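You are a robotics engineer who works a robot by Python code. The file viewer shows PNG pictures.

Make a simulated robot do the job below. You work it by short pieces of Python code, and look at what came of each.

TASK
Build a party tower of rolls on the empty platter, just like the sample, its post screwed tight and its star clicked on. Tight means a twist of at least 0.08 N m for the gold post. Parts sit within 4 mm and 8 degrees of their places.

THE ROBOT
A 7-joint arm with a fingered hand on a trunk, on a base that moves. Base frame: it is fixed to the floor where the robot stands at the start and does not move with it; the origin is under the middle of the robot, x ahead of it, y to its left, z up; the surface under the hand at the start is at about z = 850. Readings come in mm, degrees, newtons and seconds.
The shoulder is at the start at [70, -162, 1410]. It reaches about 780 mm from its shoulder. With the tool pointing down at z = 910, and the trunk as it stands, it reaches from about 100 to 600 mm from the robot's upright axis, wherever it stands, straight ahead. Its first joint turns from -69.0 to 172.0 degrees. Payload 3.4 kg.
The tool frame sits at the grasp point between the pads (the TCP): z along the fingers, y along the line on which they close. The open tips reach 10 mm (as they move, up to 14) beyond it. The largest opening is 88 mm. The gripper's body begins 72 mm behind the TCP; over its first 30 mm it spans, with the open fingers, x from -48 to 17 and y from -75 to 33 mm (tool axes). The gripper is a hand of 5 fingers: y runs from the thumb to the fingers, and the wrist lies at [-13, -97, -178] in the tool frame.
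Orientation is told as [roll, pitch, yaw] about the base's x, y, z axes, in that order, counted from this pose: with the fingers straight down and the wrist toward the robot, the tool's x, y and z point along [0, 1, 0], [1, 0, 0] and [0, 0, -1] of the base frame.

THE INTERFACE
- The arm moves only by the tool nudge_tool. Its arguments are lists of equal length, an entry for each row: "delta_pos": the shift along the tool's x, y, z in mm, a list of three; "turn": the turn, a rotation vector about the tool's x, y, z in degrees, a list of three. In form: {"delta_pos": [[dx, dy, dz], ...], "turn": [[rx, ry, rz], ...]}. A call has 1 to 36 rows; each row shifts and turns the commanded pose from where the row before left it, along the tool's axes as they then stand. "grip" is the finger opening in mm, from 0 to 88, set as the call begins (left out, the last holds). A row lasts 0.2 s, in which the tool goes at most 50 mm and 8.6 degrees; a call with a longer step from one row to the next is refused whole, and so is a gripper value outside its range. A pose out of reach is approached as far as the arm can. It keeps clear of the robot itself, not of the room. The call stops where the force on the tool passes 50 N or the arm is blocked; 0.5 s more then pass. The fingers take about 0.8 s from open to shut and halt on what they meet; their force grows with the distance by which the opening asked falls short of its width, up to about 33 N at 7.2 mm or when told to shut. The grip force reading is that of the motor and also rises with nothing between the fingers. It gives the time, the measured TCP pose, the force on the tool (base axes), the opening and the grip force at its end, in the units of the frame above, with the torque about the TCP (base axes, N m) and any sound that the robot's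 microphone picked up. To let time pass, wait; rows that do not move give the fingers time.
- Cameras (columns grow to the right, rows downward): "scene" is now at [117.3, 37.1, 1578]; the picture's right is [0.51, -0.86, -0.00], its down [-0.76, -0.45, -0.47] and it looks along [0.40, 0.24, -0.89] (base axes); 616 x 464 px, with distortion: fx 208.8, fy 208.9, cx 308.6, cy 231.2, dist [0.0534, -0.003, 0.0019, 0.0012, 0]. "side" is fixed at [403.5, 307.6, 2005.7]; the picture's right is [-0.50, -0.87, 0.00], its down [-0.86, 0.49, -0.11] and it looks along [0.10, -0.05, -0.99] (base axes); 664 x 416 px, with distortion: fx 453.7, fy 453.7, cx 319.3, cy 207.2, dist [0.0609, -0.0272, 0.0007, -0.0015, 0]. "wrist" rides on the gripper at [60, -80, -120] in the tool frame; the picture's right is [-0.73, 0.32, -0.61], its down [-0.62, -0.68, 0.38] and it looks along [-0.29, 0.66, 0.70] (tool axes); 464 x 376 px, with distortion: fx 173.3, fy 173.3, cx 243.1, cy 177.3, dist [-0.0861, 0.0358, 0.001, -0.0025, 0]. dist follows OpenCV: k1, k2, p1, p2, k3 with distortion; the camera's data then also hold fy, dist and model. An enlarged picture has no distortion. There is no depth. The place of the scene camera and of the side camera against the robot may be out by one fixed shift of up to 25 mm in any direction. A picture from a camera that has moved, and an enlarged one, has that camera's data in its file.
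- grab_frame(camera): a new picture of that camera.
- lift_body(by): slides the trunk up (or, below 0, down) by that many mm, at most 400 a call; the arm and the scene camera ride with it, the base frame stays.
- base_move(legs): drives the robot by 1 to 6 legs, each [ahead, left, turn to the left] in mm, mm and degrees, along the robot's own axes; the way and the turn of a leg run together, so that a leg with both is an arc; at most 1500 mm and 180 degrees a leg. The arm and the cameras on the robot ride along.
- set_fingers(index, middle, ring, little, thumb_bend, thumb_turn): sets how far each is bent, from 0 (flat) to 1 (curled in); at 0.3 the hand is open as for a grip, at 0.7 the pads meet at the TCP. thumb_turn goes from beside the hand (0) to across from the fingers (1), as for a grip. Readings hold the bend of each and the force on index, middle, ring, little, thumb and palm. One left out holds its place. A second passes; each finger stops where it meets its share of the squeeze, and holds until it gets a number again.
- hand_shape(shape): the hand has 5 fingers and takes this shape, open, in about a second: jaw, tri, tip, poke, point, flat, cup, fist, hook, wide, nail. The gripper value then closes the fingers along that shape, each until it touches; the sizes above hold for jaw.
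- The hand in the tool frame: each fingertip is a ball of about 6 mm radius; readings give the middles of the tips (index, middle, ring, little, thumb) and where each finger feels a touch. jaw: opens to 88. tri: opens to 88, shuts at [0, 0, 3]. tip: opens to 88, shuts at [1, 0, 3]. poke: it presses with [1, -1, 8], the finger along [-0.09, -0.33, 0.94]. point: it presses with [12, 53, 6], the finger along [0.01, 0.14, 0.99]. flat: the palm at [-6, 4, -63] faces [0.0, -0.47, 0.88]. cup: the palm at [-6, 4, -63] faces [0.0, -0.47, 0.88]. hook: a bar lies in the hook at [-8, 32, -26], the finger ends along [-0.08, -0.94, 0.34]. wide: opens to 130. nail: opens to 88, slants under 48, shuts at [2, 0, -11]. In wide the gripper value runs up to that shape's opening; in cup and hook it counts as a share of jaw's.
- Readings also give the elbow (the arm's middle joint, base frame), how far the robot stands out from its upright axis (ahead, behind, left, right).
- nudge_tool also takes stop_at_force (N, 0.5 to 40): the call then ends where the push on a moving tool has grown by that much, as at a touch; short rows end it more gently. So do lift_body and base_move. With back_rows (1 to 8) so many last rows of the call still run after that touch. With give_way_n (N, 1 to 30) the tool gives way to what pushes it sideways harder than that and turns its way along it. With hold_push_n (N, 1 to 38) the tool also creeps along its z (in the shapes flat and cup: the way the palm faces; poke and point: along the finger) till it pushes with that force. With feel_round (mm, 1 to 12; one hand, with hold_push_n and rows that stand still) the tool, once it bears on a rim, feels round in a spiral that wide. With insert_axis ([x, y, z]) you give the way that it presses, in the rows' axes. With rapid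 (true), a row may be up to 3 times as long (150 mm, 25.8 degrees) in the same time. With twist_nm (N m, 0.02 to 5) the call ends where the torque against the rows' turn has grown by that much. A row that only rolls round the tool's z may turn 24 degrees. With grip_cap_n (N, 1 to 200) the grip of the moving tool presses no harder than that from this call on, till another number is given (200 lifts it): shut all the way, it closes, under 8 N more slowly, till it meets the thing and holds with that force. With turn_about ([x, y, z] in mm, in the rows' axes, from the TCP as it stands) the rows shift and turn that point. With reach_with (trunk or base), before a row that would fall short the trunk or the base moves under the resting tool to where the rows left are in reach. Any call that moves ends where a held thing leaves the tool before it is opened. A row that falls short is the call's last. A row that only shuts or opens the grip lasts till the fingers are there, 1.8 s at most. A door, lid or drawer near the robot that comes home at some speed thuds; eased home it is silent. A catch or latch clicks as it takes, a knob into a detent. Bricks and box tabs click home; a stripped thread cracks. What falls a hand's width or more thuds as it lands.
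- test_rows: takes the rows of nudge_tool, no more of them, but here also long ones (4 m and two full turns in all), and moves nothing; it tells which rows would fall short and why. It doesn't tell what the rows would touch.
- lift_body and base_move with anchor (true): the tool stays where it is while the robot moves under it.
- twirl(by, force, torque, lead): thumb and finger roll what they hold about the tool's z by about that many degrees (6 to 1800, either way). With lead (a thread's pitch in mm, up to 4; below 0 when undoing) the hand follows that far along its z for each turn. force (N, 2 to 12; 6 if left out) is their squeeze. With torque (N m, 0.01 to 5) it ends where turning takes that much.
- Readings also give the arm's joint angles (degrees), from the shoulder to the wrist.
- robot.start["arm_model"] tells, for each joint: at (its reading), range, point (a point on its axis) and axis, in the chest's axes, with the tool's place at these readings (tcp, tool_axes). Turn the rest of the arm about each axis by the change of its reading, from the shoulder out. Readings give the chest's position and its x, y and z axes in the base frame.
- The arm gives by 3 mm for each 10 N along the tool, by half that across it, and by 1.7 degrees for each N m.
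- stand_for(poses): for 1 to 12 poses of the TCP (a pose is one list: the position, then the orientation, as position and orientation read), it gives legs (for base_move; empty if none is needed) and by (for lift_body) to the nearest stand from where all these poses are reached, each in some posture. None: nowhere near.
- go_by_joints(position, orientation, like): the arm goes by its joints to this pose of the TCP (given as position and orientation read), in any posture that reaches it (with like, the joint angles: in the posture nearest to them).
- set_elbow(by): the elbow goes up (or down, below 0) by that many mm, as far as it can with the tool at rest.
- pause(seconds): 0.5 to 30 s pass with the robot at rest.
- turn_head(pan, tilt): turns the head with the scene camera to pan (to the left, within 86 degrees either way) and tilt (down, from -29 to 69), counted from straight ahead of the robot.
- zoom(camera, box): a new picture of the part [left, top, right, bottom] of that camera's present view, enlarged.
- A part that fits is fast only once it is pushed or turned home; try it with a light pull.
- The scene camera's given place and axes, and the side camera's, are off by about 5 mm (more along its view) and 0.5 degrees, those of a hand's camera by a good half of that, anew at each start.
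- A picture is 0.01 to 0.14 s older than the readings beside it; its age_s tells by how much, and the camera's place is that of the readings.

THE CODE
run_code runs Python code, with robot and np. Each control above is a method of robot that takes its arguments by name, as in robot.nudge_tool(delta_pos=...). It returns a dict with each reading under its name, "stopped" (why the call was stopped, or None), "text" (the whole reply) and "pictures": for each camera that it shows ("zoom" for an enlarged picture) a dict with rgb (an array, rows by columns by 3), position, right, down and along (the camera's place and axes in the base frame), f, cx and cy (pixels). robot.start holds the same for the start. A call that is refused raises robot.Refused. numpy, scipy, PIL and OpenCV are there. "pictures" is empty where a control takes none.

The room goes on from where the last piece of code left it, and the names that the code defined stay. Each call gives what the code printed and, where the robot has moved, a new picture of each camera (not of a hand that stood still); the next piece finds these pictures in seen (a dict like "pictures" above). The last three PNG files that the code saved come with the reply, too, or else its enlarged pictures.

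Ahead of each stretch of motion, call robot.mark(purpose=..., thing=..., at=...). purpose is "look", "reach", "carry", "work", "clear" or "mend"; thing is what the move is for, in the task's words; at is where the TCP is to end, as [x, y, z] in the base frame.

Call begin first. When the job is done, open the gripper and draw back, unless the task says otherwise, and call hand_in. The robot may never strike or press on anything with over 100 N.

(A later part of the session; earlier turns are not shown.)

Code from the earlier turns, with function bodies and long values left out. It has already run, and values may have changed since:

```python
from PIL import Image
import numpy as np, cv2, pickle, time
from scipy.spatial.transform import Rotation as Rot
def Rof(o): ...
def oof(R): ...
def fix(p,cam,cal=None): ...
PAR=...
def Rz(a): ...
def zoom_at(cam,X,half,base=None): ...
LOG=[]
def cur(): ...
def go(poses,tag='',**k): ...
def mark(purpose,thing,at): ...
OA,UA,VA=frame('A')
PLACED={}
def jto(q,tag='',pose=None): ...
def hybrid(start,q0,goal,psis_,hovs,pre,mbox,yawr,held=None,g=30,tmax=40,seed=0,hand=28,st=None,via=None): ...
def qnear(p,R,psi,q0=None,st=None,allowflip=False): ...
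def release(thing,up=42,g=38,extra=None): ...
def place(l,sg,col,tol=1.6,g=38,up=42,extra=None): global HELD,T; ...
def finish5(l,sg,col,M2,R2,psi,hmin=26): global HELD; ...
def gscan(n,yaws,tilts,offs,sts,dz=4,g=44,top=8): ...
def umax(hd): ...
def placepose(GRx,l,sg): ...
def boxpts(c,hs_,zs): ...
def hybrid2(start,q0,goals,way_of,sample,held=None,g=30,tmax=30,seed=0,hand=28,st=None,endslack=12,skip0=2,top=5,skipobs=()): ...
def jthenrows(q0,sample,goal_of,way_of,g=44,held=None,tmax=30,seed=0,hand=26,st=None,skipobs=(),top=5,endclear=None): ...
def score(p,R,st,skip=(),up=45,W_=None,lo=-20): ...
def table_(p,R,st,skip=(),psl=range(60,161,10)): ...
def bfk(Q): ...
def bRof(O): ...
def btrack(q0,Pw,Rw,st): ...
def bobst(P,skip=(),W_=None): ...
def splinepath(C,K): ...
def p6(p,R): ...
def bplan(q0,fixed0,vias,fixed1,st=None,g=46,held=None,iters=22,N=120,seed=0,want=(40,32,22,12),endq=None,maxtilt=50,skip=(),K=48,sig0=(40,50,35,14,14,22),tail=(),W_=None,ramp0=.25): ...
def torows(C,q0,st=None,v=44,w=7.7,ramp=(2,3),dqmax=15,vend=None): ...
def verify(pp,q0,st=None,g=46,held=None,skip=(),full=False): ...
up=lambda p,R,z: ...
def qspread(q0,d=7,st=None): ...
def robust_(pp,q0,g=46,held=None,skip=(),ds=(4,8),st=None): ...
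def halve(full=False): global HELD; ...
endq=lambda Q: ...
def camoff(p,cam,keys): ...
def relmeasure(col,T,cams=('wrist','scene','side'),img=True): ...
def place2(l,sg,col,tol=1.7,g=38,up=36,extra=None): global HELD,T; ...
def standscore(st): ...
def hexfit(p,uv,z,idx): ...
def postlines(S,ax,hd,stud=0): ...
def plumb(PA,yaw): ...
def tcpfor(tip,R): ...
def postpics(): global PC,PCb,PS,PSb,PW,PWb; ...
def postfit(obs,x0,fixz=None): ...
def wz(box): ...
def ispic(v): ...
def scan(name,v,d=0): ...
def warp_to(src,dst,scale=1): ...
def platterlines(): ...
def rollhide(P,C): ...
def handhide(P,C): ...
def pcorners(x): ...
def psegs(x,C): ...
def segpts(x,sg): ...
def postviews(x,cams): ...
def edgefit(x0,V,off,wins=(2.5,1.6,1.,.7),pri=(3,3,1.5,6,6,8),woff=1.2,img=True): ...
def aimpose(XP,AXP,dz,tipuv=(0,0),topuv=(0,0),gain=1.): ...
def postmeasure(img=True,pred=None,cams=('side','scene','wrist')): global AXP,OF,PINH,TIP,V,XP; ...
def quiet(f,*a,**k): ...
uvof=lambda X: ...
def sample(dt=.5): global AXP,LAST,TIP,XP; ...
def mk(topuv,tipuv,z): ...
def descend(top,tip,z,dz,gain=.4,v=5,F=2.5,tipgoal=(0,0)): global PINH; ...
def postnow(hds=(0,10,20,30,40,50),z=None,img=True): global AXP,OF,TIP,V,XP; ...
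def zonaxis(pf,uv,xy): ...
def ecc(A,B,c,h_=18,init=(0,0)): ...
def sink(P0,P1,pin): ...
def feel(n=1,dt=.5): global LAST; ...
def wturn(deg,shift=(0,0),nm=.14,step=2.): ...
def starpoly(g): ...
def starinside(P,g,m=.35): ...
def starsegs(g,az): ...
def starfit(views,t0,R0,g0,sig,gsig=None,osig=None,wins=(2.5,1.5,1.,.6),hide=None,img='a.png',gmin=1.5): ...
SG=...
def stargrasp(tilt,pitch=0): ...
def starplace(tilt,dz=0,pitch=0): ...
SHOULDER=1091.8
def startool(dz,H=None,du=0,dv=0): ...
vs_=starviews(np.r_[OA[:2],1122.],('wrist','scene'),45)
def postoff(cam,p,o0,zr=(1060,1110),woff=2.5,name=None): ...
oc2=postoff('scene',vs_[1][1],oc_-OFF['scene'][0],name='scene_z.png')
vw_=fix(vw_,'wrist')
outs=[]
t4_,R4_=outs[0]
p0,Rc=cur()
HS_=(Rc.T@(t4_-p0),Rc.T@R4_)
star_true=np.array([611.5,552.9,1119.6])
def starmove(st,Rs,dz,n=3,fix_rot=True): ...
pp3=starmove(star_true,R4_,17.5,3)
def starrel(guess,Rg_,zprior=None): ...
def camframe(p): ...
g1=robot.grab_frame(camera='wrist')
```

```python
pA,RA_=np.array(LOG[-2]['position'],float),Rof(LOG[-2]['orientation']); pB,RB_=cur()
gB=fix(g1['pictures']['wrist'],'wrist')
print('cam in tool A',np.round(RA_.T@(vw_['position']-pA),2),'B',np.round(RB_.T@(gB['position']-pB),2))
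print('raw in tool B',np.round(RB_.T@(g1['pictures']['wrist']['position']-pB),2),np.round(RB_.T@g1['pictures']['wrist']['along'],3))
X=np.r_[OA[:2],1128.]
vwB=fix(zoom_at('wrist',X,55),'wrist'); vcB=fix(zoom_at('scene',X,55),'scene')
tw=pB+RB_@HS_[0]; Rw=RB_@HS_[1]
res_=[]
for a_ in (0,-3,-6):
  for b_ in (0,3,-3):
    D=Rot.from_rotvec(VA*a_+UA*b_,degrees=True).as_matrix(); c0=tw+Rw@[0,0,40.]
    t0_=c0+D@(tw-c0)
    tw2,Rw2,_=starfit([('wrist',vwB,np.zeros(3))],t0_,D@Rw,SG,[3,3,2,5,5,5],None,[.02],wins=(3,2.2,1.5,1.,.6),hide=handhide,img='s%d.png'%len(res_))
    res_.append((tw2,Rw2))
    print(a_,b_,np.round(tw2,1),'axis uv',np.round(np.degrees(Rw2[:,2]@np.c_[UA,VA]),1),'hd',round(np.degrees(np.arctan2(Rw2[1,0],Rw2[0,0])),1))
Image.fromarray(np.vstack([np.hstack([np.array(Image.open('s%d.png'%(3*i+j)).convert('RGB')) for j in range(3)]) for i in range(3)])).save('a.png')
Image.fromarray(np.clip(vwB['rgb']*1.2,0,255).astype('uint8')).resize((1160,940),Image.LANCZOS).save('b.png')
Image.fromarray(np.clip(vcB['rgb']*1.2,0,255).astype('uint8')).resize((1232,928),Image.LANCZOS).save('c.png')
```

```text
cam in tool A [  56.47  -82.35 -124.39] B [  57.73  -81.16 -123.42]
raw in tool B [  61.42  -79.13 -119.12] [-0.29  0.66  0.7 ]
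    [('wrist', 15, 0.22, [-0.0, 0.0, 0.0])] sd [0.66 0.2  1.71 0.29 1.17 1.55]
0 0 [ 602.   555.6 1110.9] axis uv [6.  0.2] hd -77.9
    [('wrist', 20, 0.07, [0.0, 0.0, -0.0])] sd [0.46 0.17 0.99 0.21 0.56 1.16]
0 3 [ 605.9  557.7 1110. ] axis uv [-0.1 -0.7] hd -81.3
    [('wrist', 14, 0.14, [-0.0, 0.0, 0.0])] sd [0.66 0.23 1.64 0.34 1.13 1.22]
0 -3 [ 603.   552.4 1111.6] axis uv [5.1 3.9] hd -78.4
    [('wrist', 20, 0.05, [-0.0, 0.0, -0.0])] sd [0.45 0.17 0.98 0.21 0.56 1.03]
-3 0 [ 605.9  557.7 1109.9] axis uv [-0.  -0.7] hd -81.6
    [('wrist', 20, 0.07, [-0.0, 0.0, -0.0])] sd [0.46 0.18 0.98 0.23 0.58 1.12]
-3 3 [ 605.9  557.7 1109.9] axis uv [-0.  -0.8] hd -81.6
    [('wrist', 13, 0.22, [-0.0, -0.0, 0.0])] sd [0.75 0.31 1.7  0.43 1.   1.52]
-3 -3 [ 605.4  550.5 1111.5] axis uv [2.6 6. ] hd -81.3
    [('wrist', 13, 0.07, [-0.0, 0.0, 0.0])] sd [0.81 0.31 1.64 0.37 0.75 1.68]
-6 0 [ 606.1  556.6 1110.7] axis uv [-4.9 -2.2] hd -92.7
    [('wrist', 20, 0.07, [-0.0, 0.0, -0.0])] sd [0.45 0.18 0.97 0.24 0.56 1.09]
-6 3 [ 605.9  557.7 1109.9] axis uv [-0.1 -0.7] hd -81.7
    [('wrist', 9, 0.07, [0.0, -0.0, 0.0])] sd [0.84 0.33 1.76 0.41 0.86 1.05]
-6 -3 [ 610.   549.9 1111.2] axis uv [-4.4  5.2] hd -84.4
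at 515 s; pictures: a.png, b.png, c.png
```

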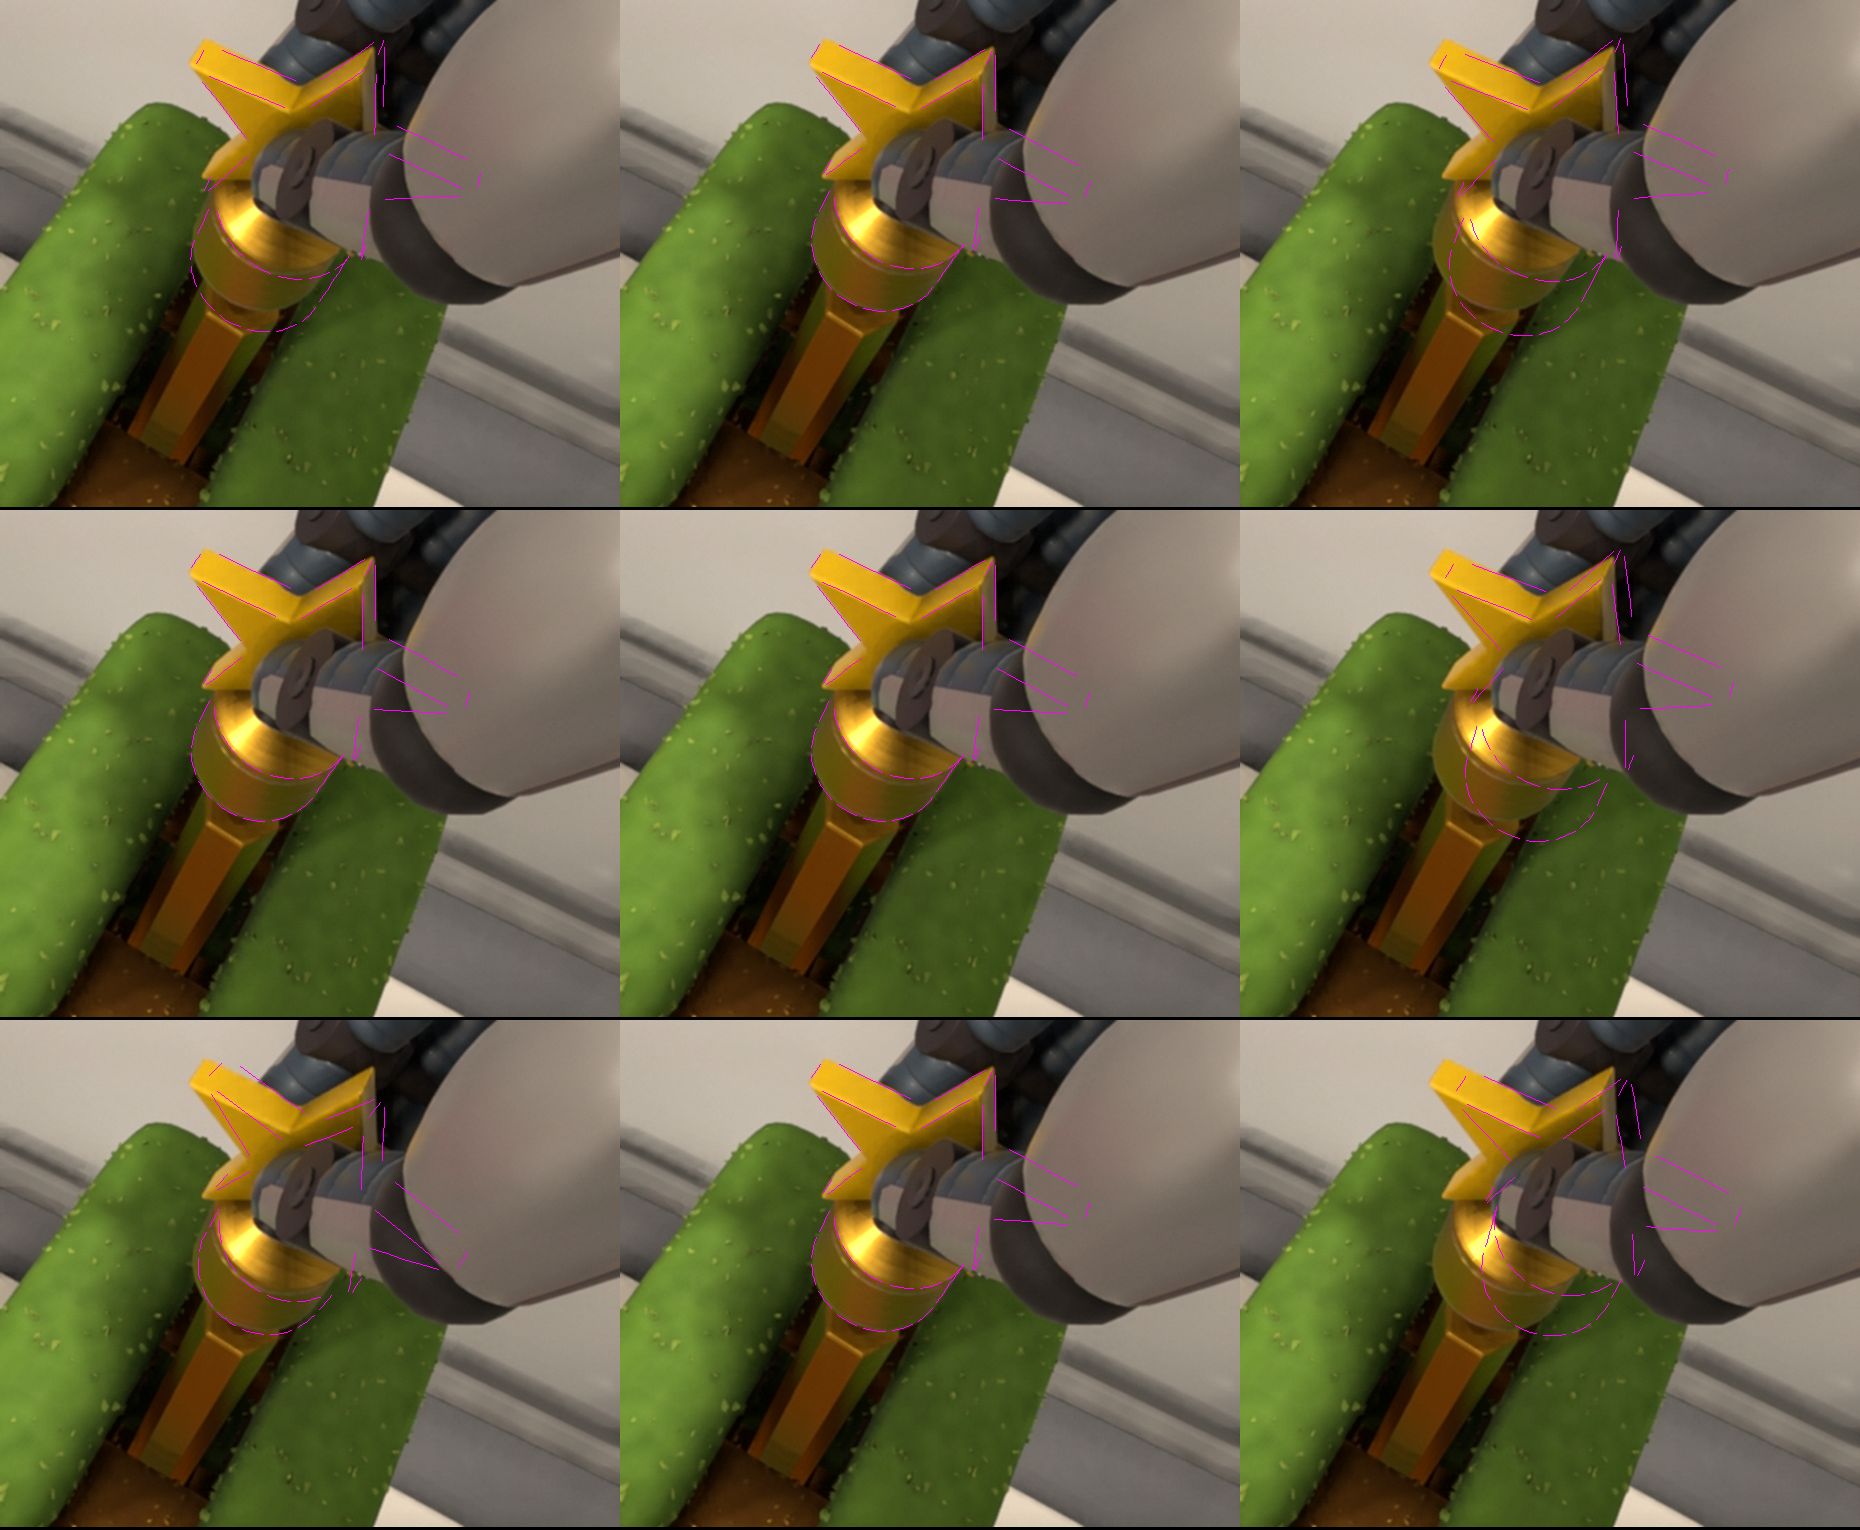

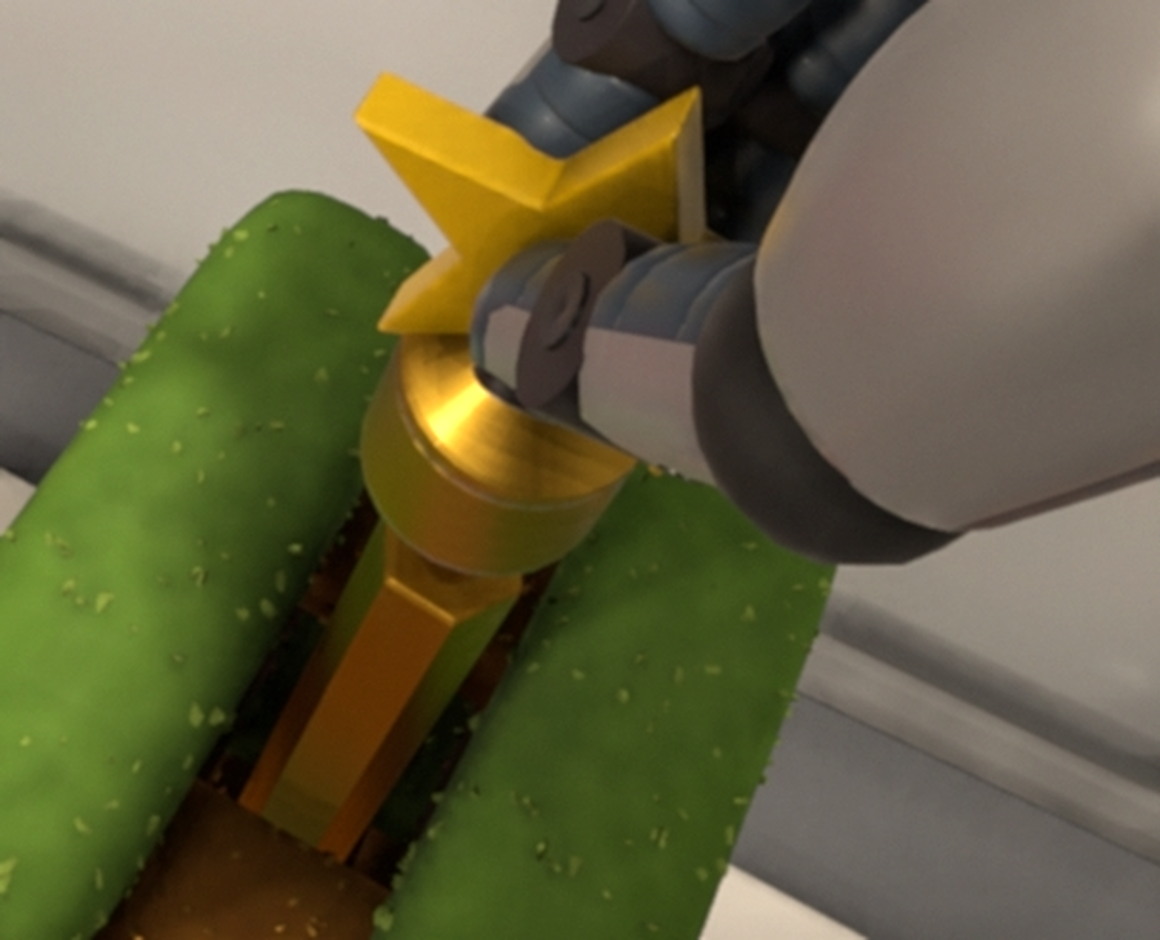

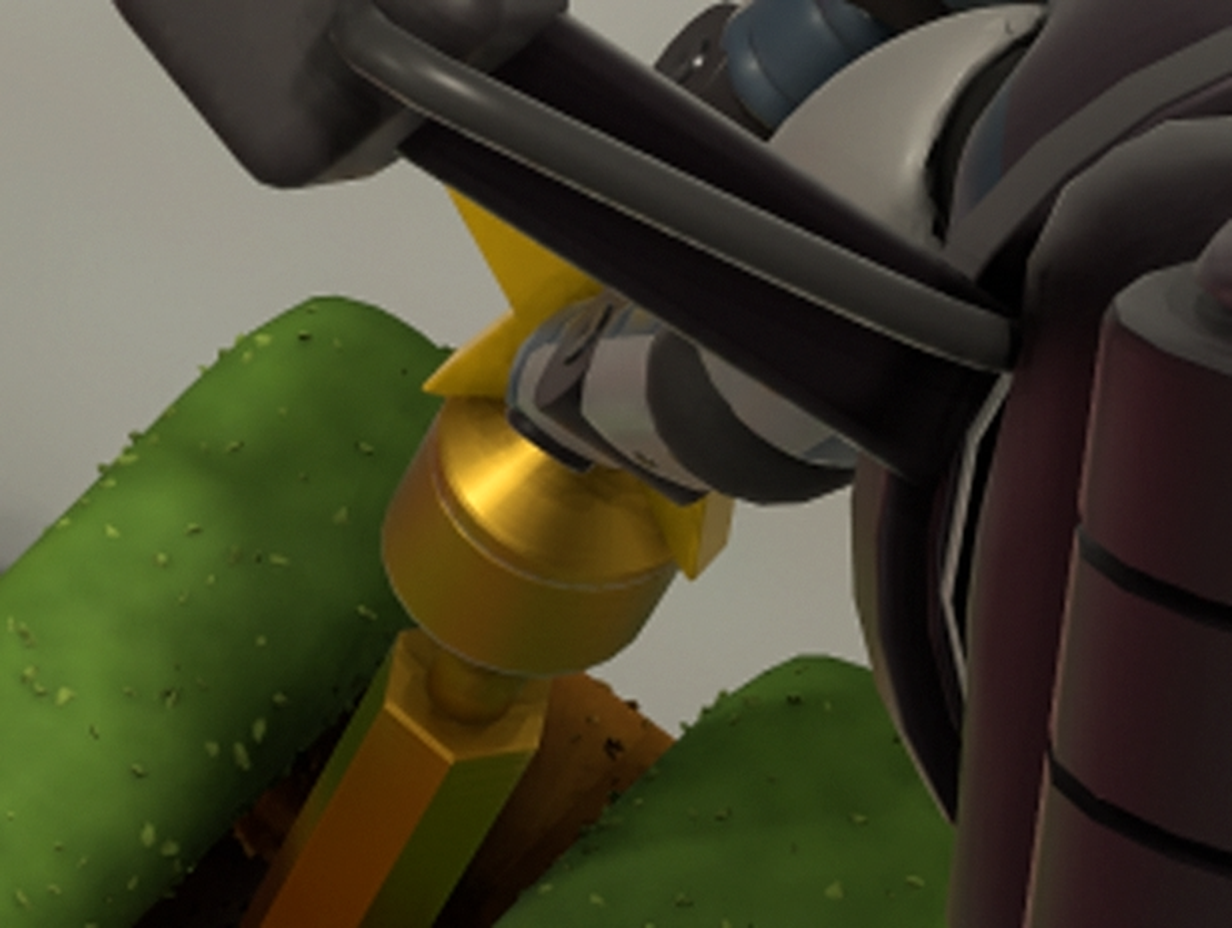

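```python
tB,RBs=res_[3]
print('in cam-anchored tool frame A',np.round(RA_.T@(t4_-vw_['position']),1),'B',np.round(RB_.T@(tB-gB['position']),1),'rot',np.round(Rot.from_matrix((RB_.T@RBs)@(RA_.T@R4_).T).as_rotvec(degrees=True),1))
HS_=(RB_.T@(tB-pB),RB_.T@RBs)
out_=starrel(np.r_[OA[:2],SHOULDER+17.5],None)
```

```text
in cam-anchored tool frame A [-71.4  77.3 159.3] B [-69.5  77.5 160.3] rot [ 1.1  1.2 -2. ]
   post in wrist 15 segs med 0.05 off [ 0.01  0.47 -4.09] hd 31.8 dr 0.15
   post in scene 16 segs med 0.01 off [-0.53 -0.52 -0.81] hd 32.0 dr -0.03
    [('wrist', 20, 0.07, [0.0, 0.0, -0.0])] sd [0.4  0.17 0.85 0.23 0.52 1.01]
   wrist frame star [ 606.   557.7 1109.8] pred [ 605.9  557.7 1109.9] axis uv [ 0.  -0.8] hd -81.4
    [('scene', 14, 0.04, [-0.0, -0.0, 0.0])] sd [1.28 0.45 1.85 0.44 0.43 0.98]
   dz 16.2 wrist uv [1.5  1.83] scene uv [2.58 2.45]
   dz 18.2 wrist uv [0.49 1.87] scene uv [1.11 2.13]
   dz 20.2 wrist uv [-0.53  1.91] scene uv [-0.36  1.82]
   dz 22.2 wrist uv [-1.54  1.94] scene uv [-1.82  1.51]
   dz 24.2 wrist uv [-2.56  1.98] scene uv [-3.29  1.2 ]
   dz by TCP 18.0
at 515 s; pictures: t_.png, s1.png, a.png
```

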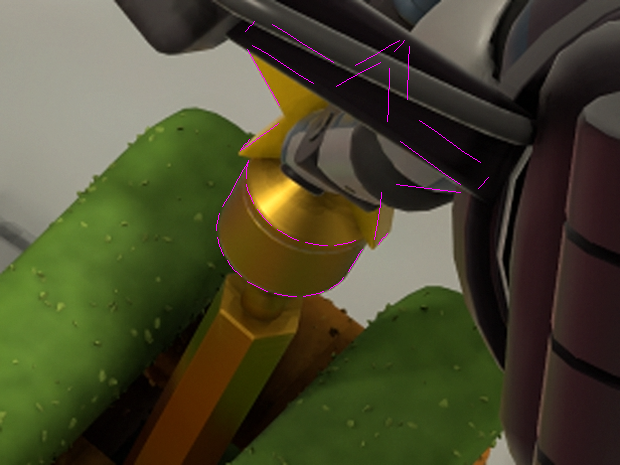

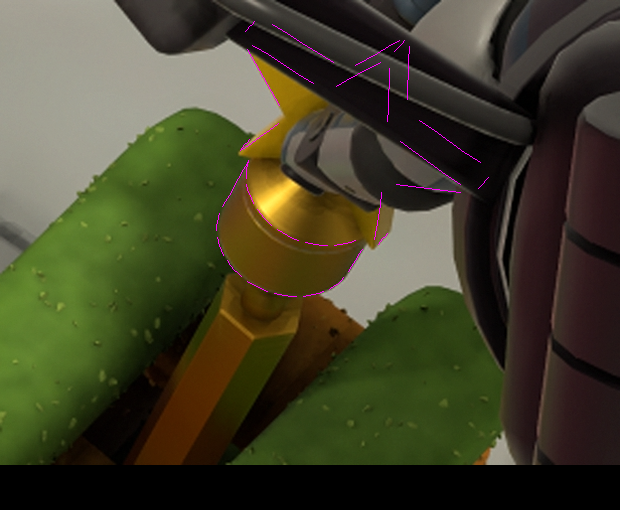

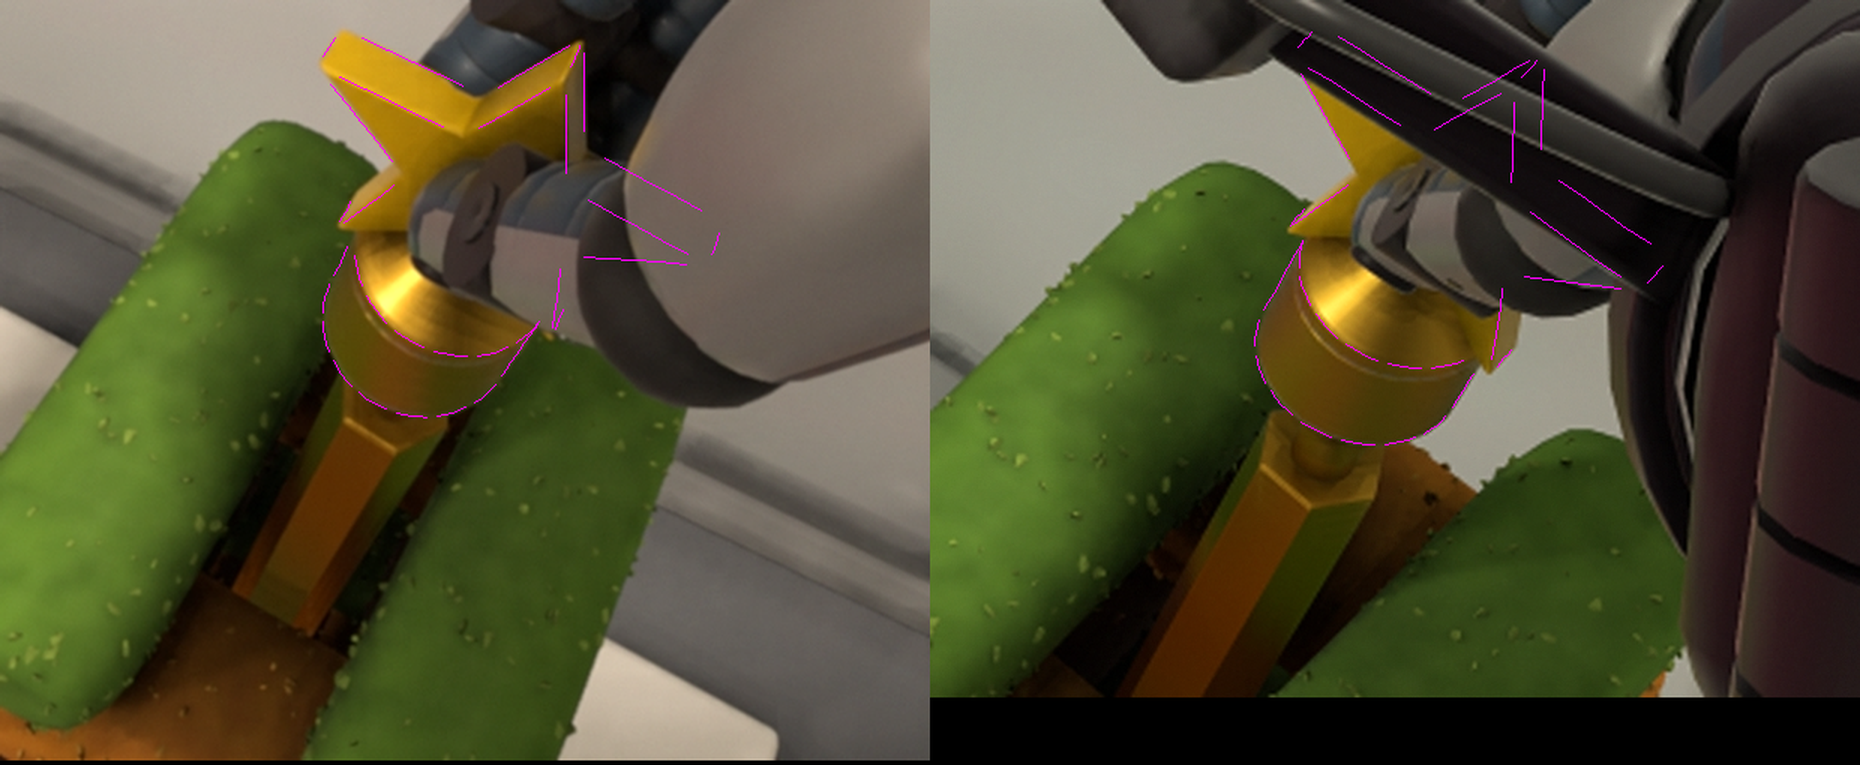

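```python
Rs_=out_[4]; HS_=(RB_.T@(out_[5]-pB),RB_.T@Rs_)
st_=np.r_[OA[:2],SHOULDER+19.8]-.2*UA+1.9*VA
pp4=starmove(st_,Rs_,16.5,2)
pl_,Rl_=pp4[-1]
pp4+=[(pl_-[0,0,2.*i],Rl_) for i in range(1,9)]
mark('work','star',pp4[-1][0])
r=go(pp4,'onto pin',stop_at_force=3)
print(r['text'][-600:])
```

```text
onto pin t 517.8 p [607.9, 555.8, 1130.4] o [20.7, -5.3, 6.9] F [-0.1, 0.3, -0.4] gap 2.3 gf 14.2 ff [5.8, 7.3, 0.0, 0.1, 13.2, 0.0] | q [81.7, 22.4, -116.5, 109.9, 20.8, -69.3, 133.7] psi 110.0 stand [ 148.   357.4   20.5 1454.7]  
   extra {'touch': [[7.0, 2.8, 3.3], [-6.3, 2.1, 3.2], None, None, [-0.2, -4.7, 1.7]], "joints allow a turn about the tool's z of": [70.0, -360.0]}
.1, 6.4, 3.4], [-6.0, 5.2, 3.5], [-21.1, -4.3, -54.7], [-30.7, -5.1, -59.2], [-0.1, -7.2, 2.2]]
touch: [[7.0, 2.8, 3.3], [-6.3, 2.1, 3.2], -, -, [-0.2, -4.7, 1.7]]
joint angles: [81.7, 22.4, -116.5, 109.9, 20.8, -69.3, 133.7]
elbow: [573.0, 243.8, 1398.9]
joints allow a turn about the tool's z of: [70.0, -360.0]
trunk travel left (down, up): [-941.0, -1.0]
robot x, y, heading: [150.4, 353.8, 20.6]
stands out: [534.0, 261.0, 261.0, 324.0]
chest position: [148.0, 357.4, 1454.7]
chest axes: [[0.9369, 0.3496, -0.0009], [-0.3496, 0.9369, 0.0011], [0.0012, -0.0007, 1.0]]
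head pan, tilt: [30.4, 62.3]
at 518 s; pictures: scene, wrist, side
```

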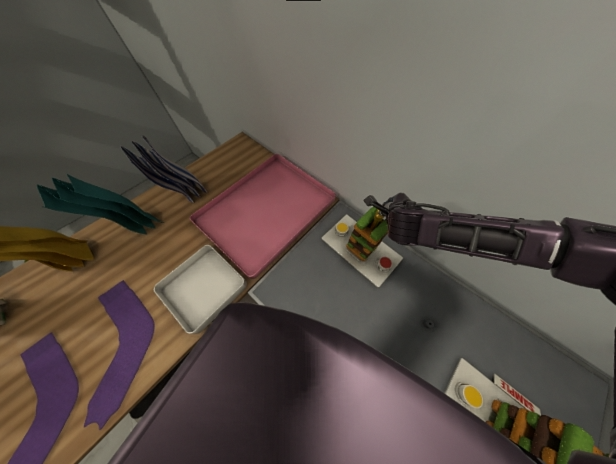

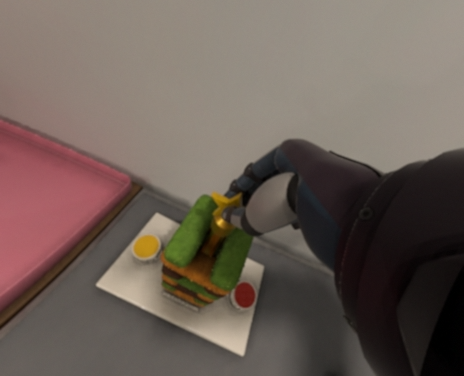

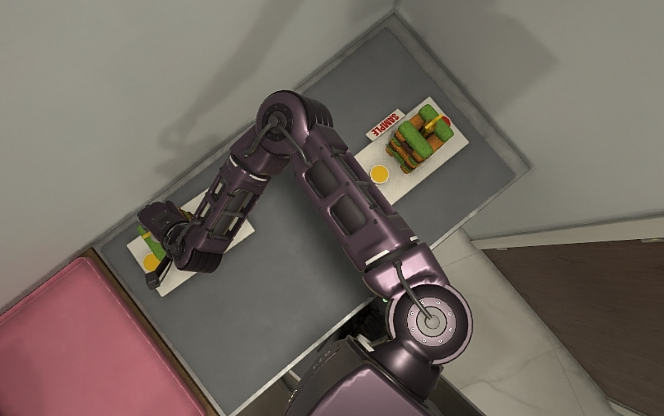

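```python
print(r['text'][:700])
out_=starrel(np.r_[OA[:2],SHOULDER+1],None)
X=np.r_[OA[:2],1105.]
vwB=fix(zoom_at('wrist',X,45),'wrist'); vcB=fix(zoom_at('scene',X,45),'scene')
Image.fromarray(np.clip(vwB['rgb']*1.2,0,255).astype('uint8')).resize((1160,940),Image.LANCZOS).save('b.png')
Image.fromarray(np.clip(vcB['rgb']*1.2,0,255).astype('uint8')).resize((1232,928),Image.LANCZOS).save('c.png')
```

```text
clock: 517.8
position: [607.9, 555.8, 1130.4]
orientation: [20.7, -5.3, 6.9]
contact_force: [-0.1, 0.3, -0.4]
torque: [-0.04, -0.01, 0.02]
finger_gap: 2.3
gripper_force: 14.2
shape: tri
bend: [0.7, 0.7, 1.0, 1.0, 0.68, 1.0]
finger forces: [5.8, 7.3, 0.0, 0.1, 13.2, 0.0]
fingertips: [[7.1, 6.4, 3.4], [-6.0, 5.2, 3.5], [-21.1, -4.3, -54.7], [-30.7, -5.1, -59.2], [-0.1, -7.2, 2.2]]
touch: [[7.0, 2.8, 3.3], [-6.3, 2.1, 3.2], -, -, [-0.2, -4.7, 1.7]]
joint angles: [81.7, 22.4, -116.5, 109.9, 20.8, -69.3, 133.7]
elbow: [573.0, 243.8, 1398.9]
joints allow a turn about the tool's z of: [70.0, -360.0]
trunk travel left (down, up): [-941.0, -1.0]
robot x, y, heading: [150.4, 353.8, 20.6]
stands out: [
   post in wrist 10 segs med 0.05 off [ 1.72 -0.64 -5.07] hd 32.3 dr 0.12
   post in scene 11 segs med 0.01 off [-0.51 -0.31 -0.74] hd 32.0 dr -0.02
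    [('wrist', 19, 0.05, [0.0, -0.0, -0.0])] sd [0.47 0.16 1.   0.21 0.58 0.97]
   wrist frame star [ 608.   555.3 1091.4] pred [ 607.6  557.8 1091.4] axis uv [ 1.4 -0.5] hd -82.7
    [('scene', 12, 0.04, [-0.0, -0.0, -0.0])] sd [1.26 0.44 1.91 0.46 0.47 1.  ]
   dz -1.8 wrist uv [2.29 0.32] scene uv [2.76 0.99]
   dz 0.2 wrist uv [1.19 0.42] scene uv [1.34 0.69]
   dz 2.2 wrist uv [0.09 0.51] scene uv [-0.08  0.39]
   dz 4.2 wrist uv [-1.02  0.61] scene uv [-1.49  0.1 ]
   dz 6.2 wrist uv [-2.12  0.71] scene uv [-2.91 -0.2 ]
   dz by TCP -0.4
at 518 s; pictures: a.png, b.png, c.png
```

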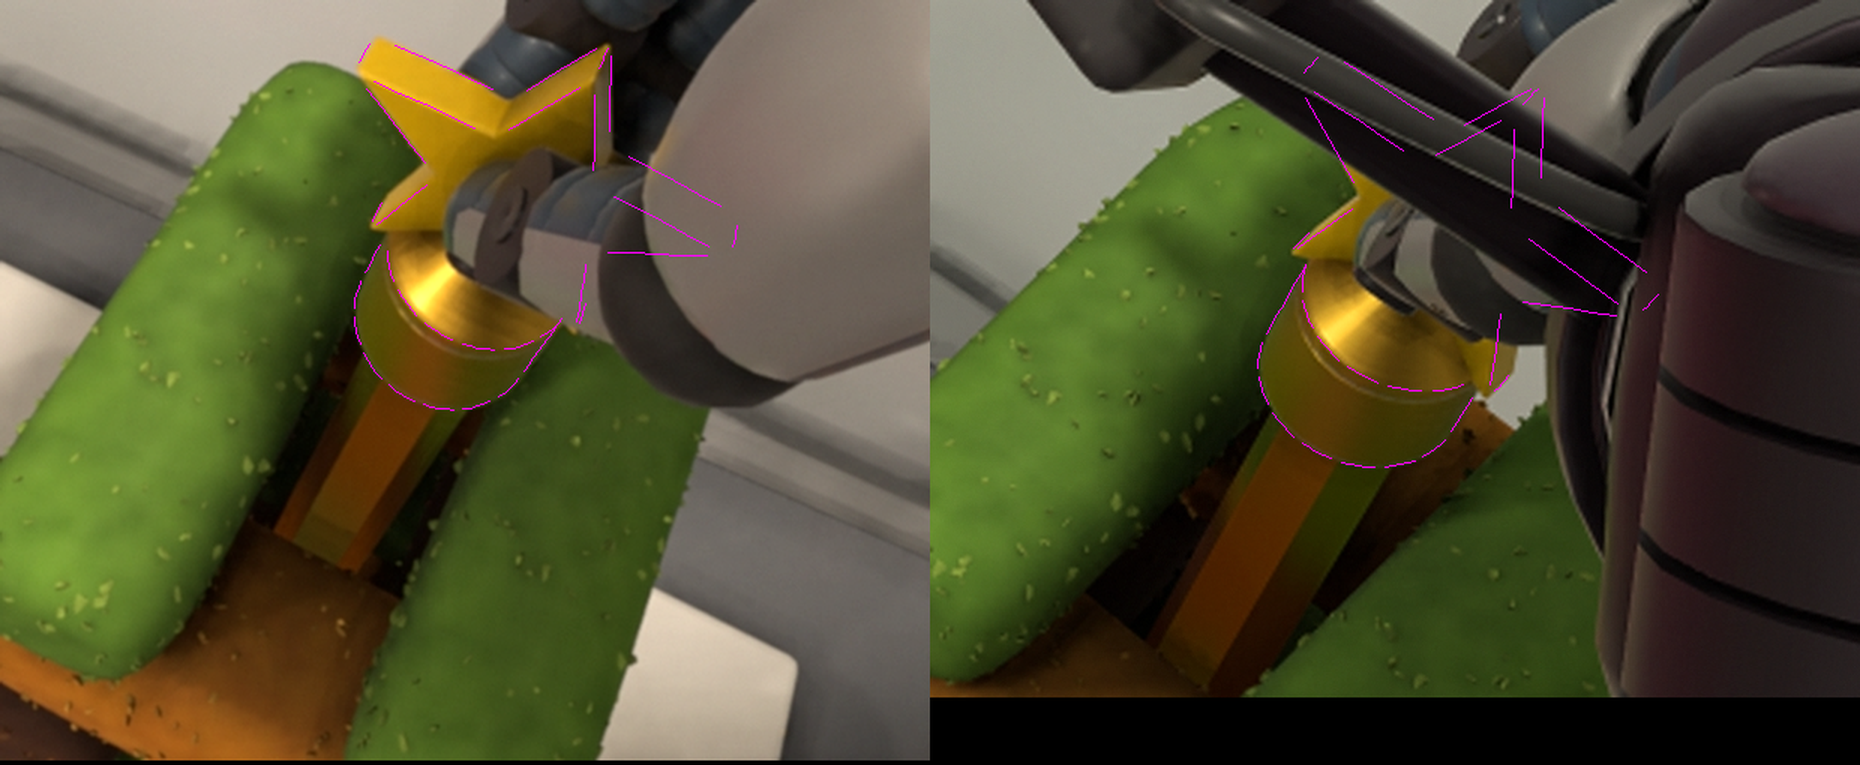

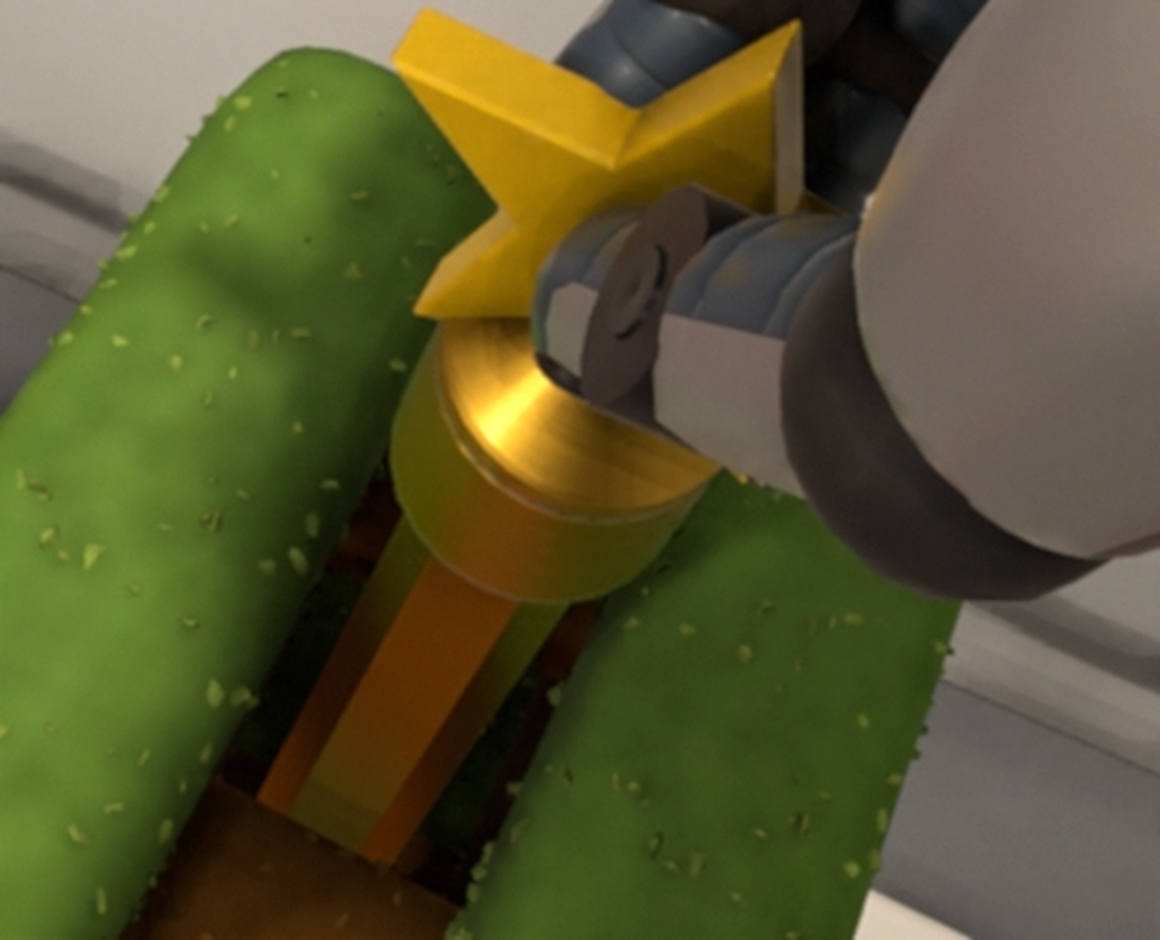

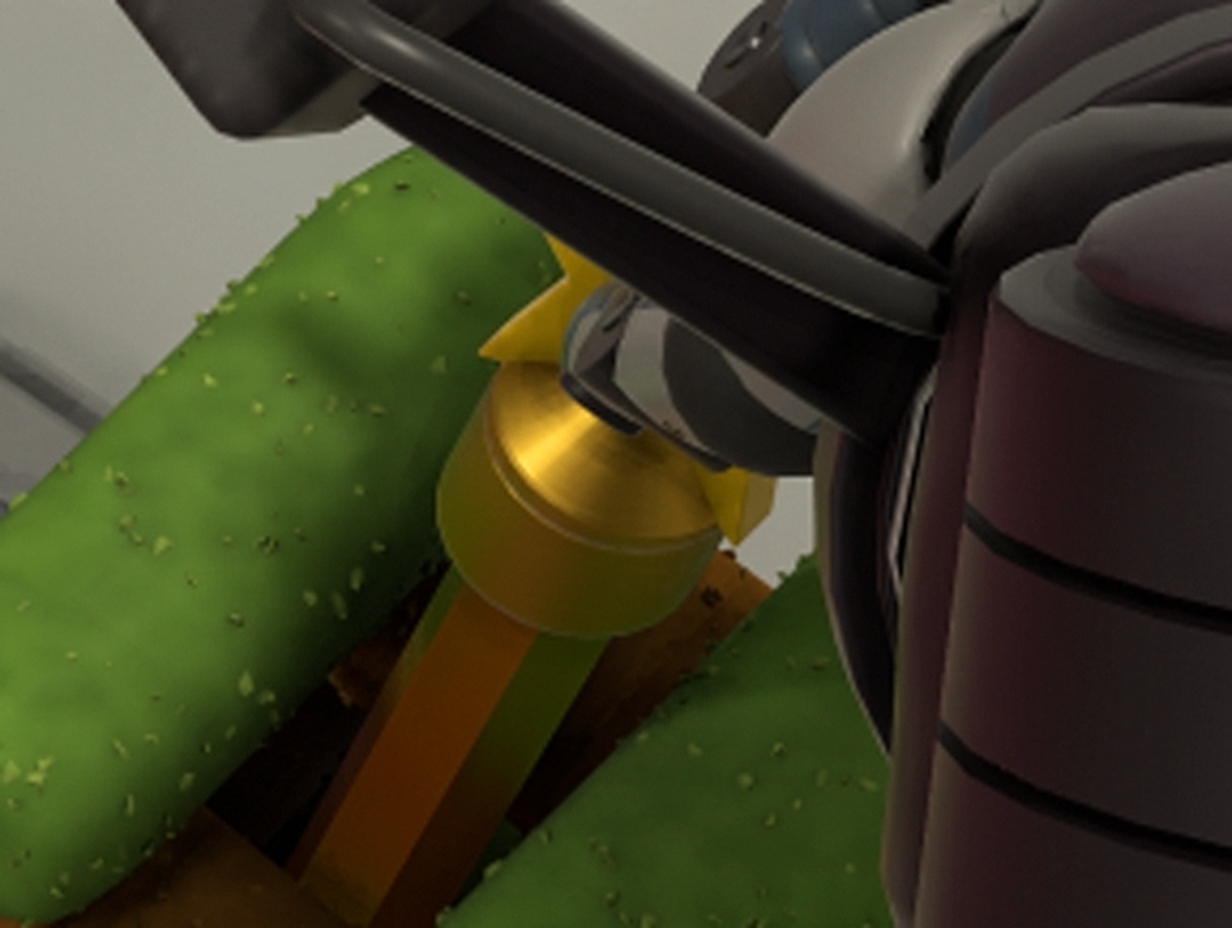

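```python
p0,Rc=cur()
pp5=[(p0-[0,0,1.*i],Rc) for i in range(1,9)]
mark('work','star',p0-[0,0,3])
r=go(pp5,'press',stop_at_force=9)
print(r['text'][:500])
```

```text
press t 520.2 p [606.5, 556.5, 1127.2] o [20.8, -5.6, 7.0] F [-1.2, 0.2, 2.3] gap 2.8 gf 14.3 ff [5.8, 6.8, 0.0, 0.0, 13.7, 0.0] | q [82.1, 22.2, -117.3, 109.7, 20.2, -68.9, 134.6] psi 111.0 stand [ 148.   355.7   20.5 1453.3] STOP: stopped in row 8: the force on the tool changed by as much as was asked; the commanded pose now lies on the row's line, as far along as the tool got
   extra {'touch': [[6.6, 3.0, 2.8], [-6.0, 2.0, 1.6], None, None, [0.3, -3.9, 1.9]], "joints allow a turn about the tool's z of": [70.0, -360.0], 'heard': 'snap', 'stopped in row 8': "the force on the tool changed by as much as was asked; the commanded pose now lies on the row's line, as far along as the tool got"}
clock: 520.2
position: [606.5, 556.5, 1127.2]
orientation: [20.8, -5.6, 7.0]
contact_force: [-1.2, 0.2, 2.3]
torque: [-0.02, 0.04, 0.03]
finger_gap: 2.8
gripper_force: 14.3
shape: tri
bend: [0.7, 0.7, 1.0, 1.0, 0.67, 1.0]
finger forces: [5.8, 6.8, 0.0, 0.0, 13.7, 0.0]
fingertips: [[7.1, 6.4, 3.4], [-6.0, 5.2, 3.5], [-21.1, -4.3, -54.7], [-30.7, -5.1, -59.2], [0.1, -8.5, 2.3]]
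touch: [[6.6, 3.0, 2.8], [-6.0, 2.0, 1.6], -, -, [0.3, -3.9, 1.9]]
joint angles: [82.1, 22.2, -117.3, 109.7, 20.2, -68.9,
at 520 s; pictures: scene, wrist, side
```

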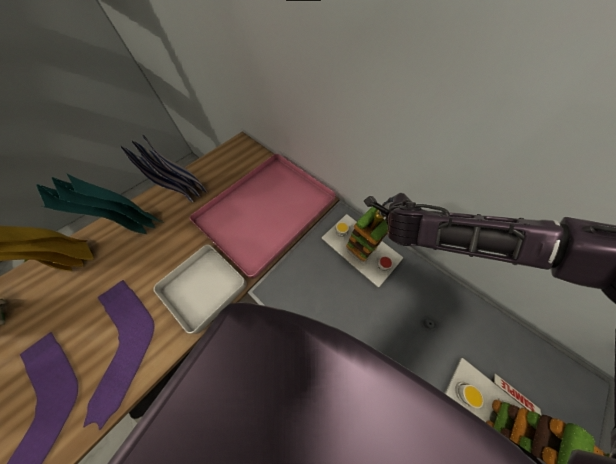

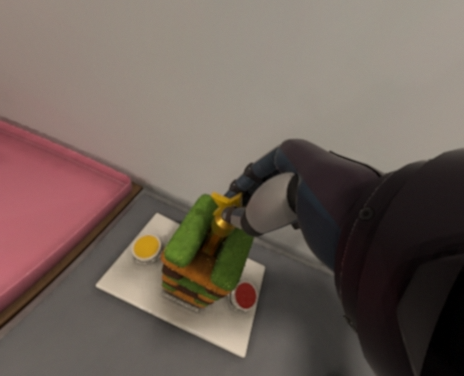

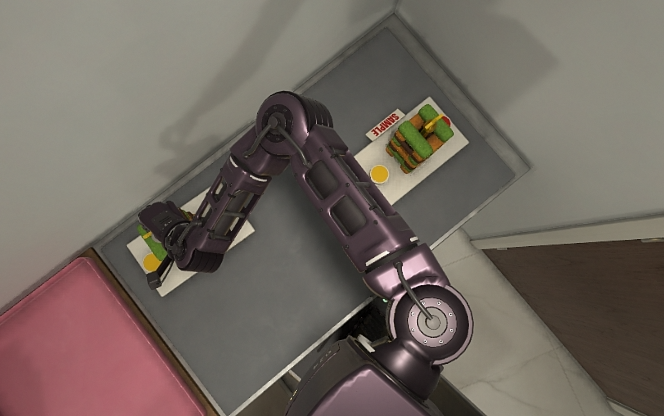

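```python
p0,Rc=cur()
HS_=(HS_[0],HS_[1])
try:
    HS_=(Rc.T@(np.array([607.3,555.6,1089.0])-p0),Rc.T@out_[4])
    out2_=starrel(np.r_[OA[:2],SHOULDER],None)
except Exception as e: print(e)
pp6=[(p0+[0,0,.5*i],Rc) for i in range(1,6)]
mark('work','star',pp6[-1][0])
r=go(pp6+[pp6[-1]]*2,'pull',stop_at_force=4.5)
print(r.get('mean force'))
```

```text
post in wrist 10 segs med 0.01 off [ 0.14  0.99 -6.04] hd 31.8 dr 0.07
   post in scene 9 segs med 0.01 off [-0.49 -0.37 -0.74] hd 32.2 dr -0.02
    [('wrist', 19, 0.06, [0.0, 0.0, 0.0])] sd [0.41 0.16 0.86 0.22 0.54 0.99]
   wrist frame star [ 607.3  556.6 1089.8] pred [ 607.3  555.6 1089. ] axis uv [ 1.1 -0.3] hd -82.5
    [('scene', 11, 0.05, [-0.0, -0.0, -0.0])] sd [1.28 0.44 1.93 0.47 0.49 1.  ]
   dz -1.8 wrist uv [ 2.8  -0.08] scene uv [1.4  0.33]
   dz 0.2 wrist uv [1.7  0.01] scene uv [-0.03  0.03]
   dz 2.2 wrist uv [0.59 0.09] scene uv [-1.45 -0.26]
   dz 4.2 wrist uv [-0.52  0.17] scene uv [-2.87 -0.56]
   dz 6.2 wrist uv [-1.63  0.26] scene uv [-4.29 -0.86]
   dz by TCP -2.0
pull t 521.7 p [606.4, 556.6, 1127.7] o [20.8, -5.5, 7.0] F [-0.2, -0.6, -1.7] gap 2.9 gf 13.8 ff [5.9, 6.8, 0.0, 0.0, 13.2, 0.1] | q [82.1, 22.2, -117.2, 110.0, 20.3, -69.2, 134.6] psi 111.0 stand [ 149.7  357.    20.5 1453.6]  
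   extra {'mean force': [-0.64, -0.22, -2.19], 'touch': [[7.0, 2.9, 2.7], [-6.8, 2.3, 2.0], None, None, [-0.5, -4.0, 2.0]], "joints allow a turn about the tool's z of": [70.0, -360.0]}
[-0.64, -0.22, -2.19]
at 522 s; pictures: scene, wrist, side, t_.png, s1.png, a.png
```

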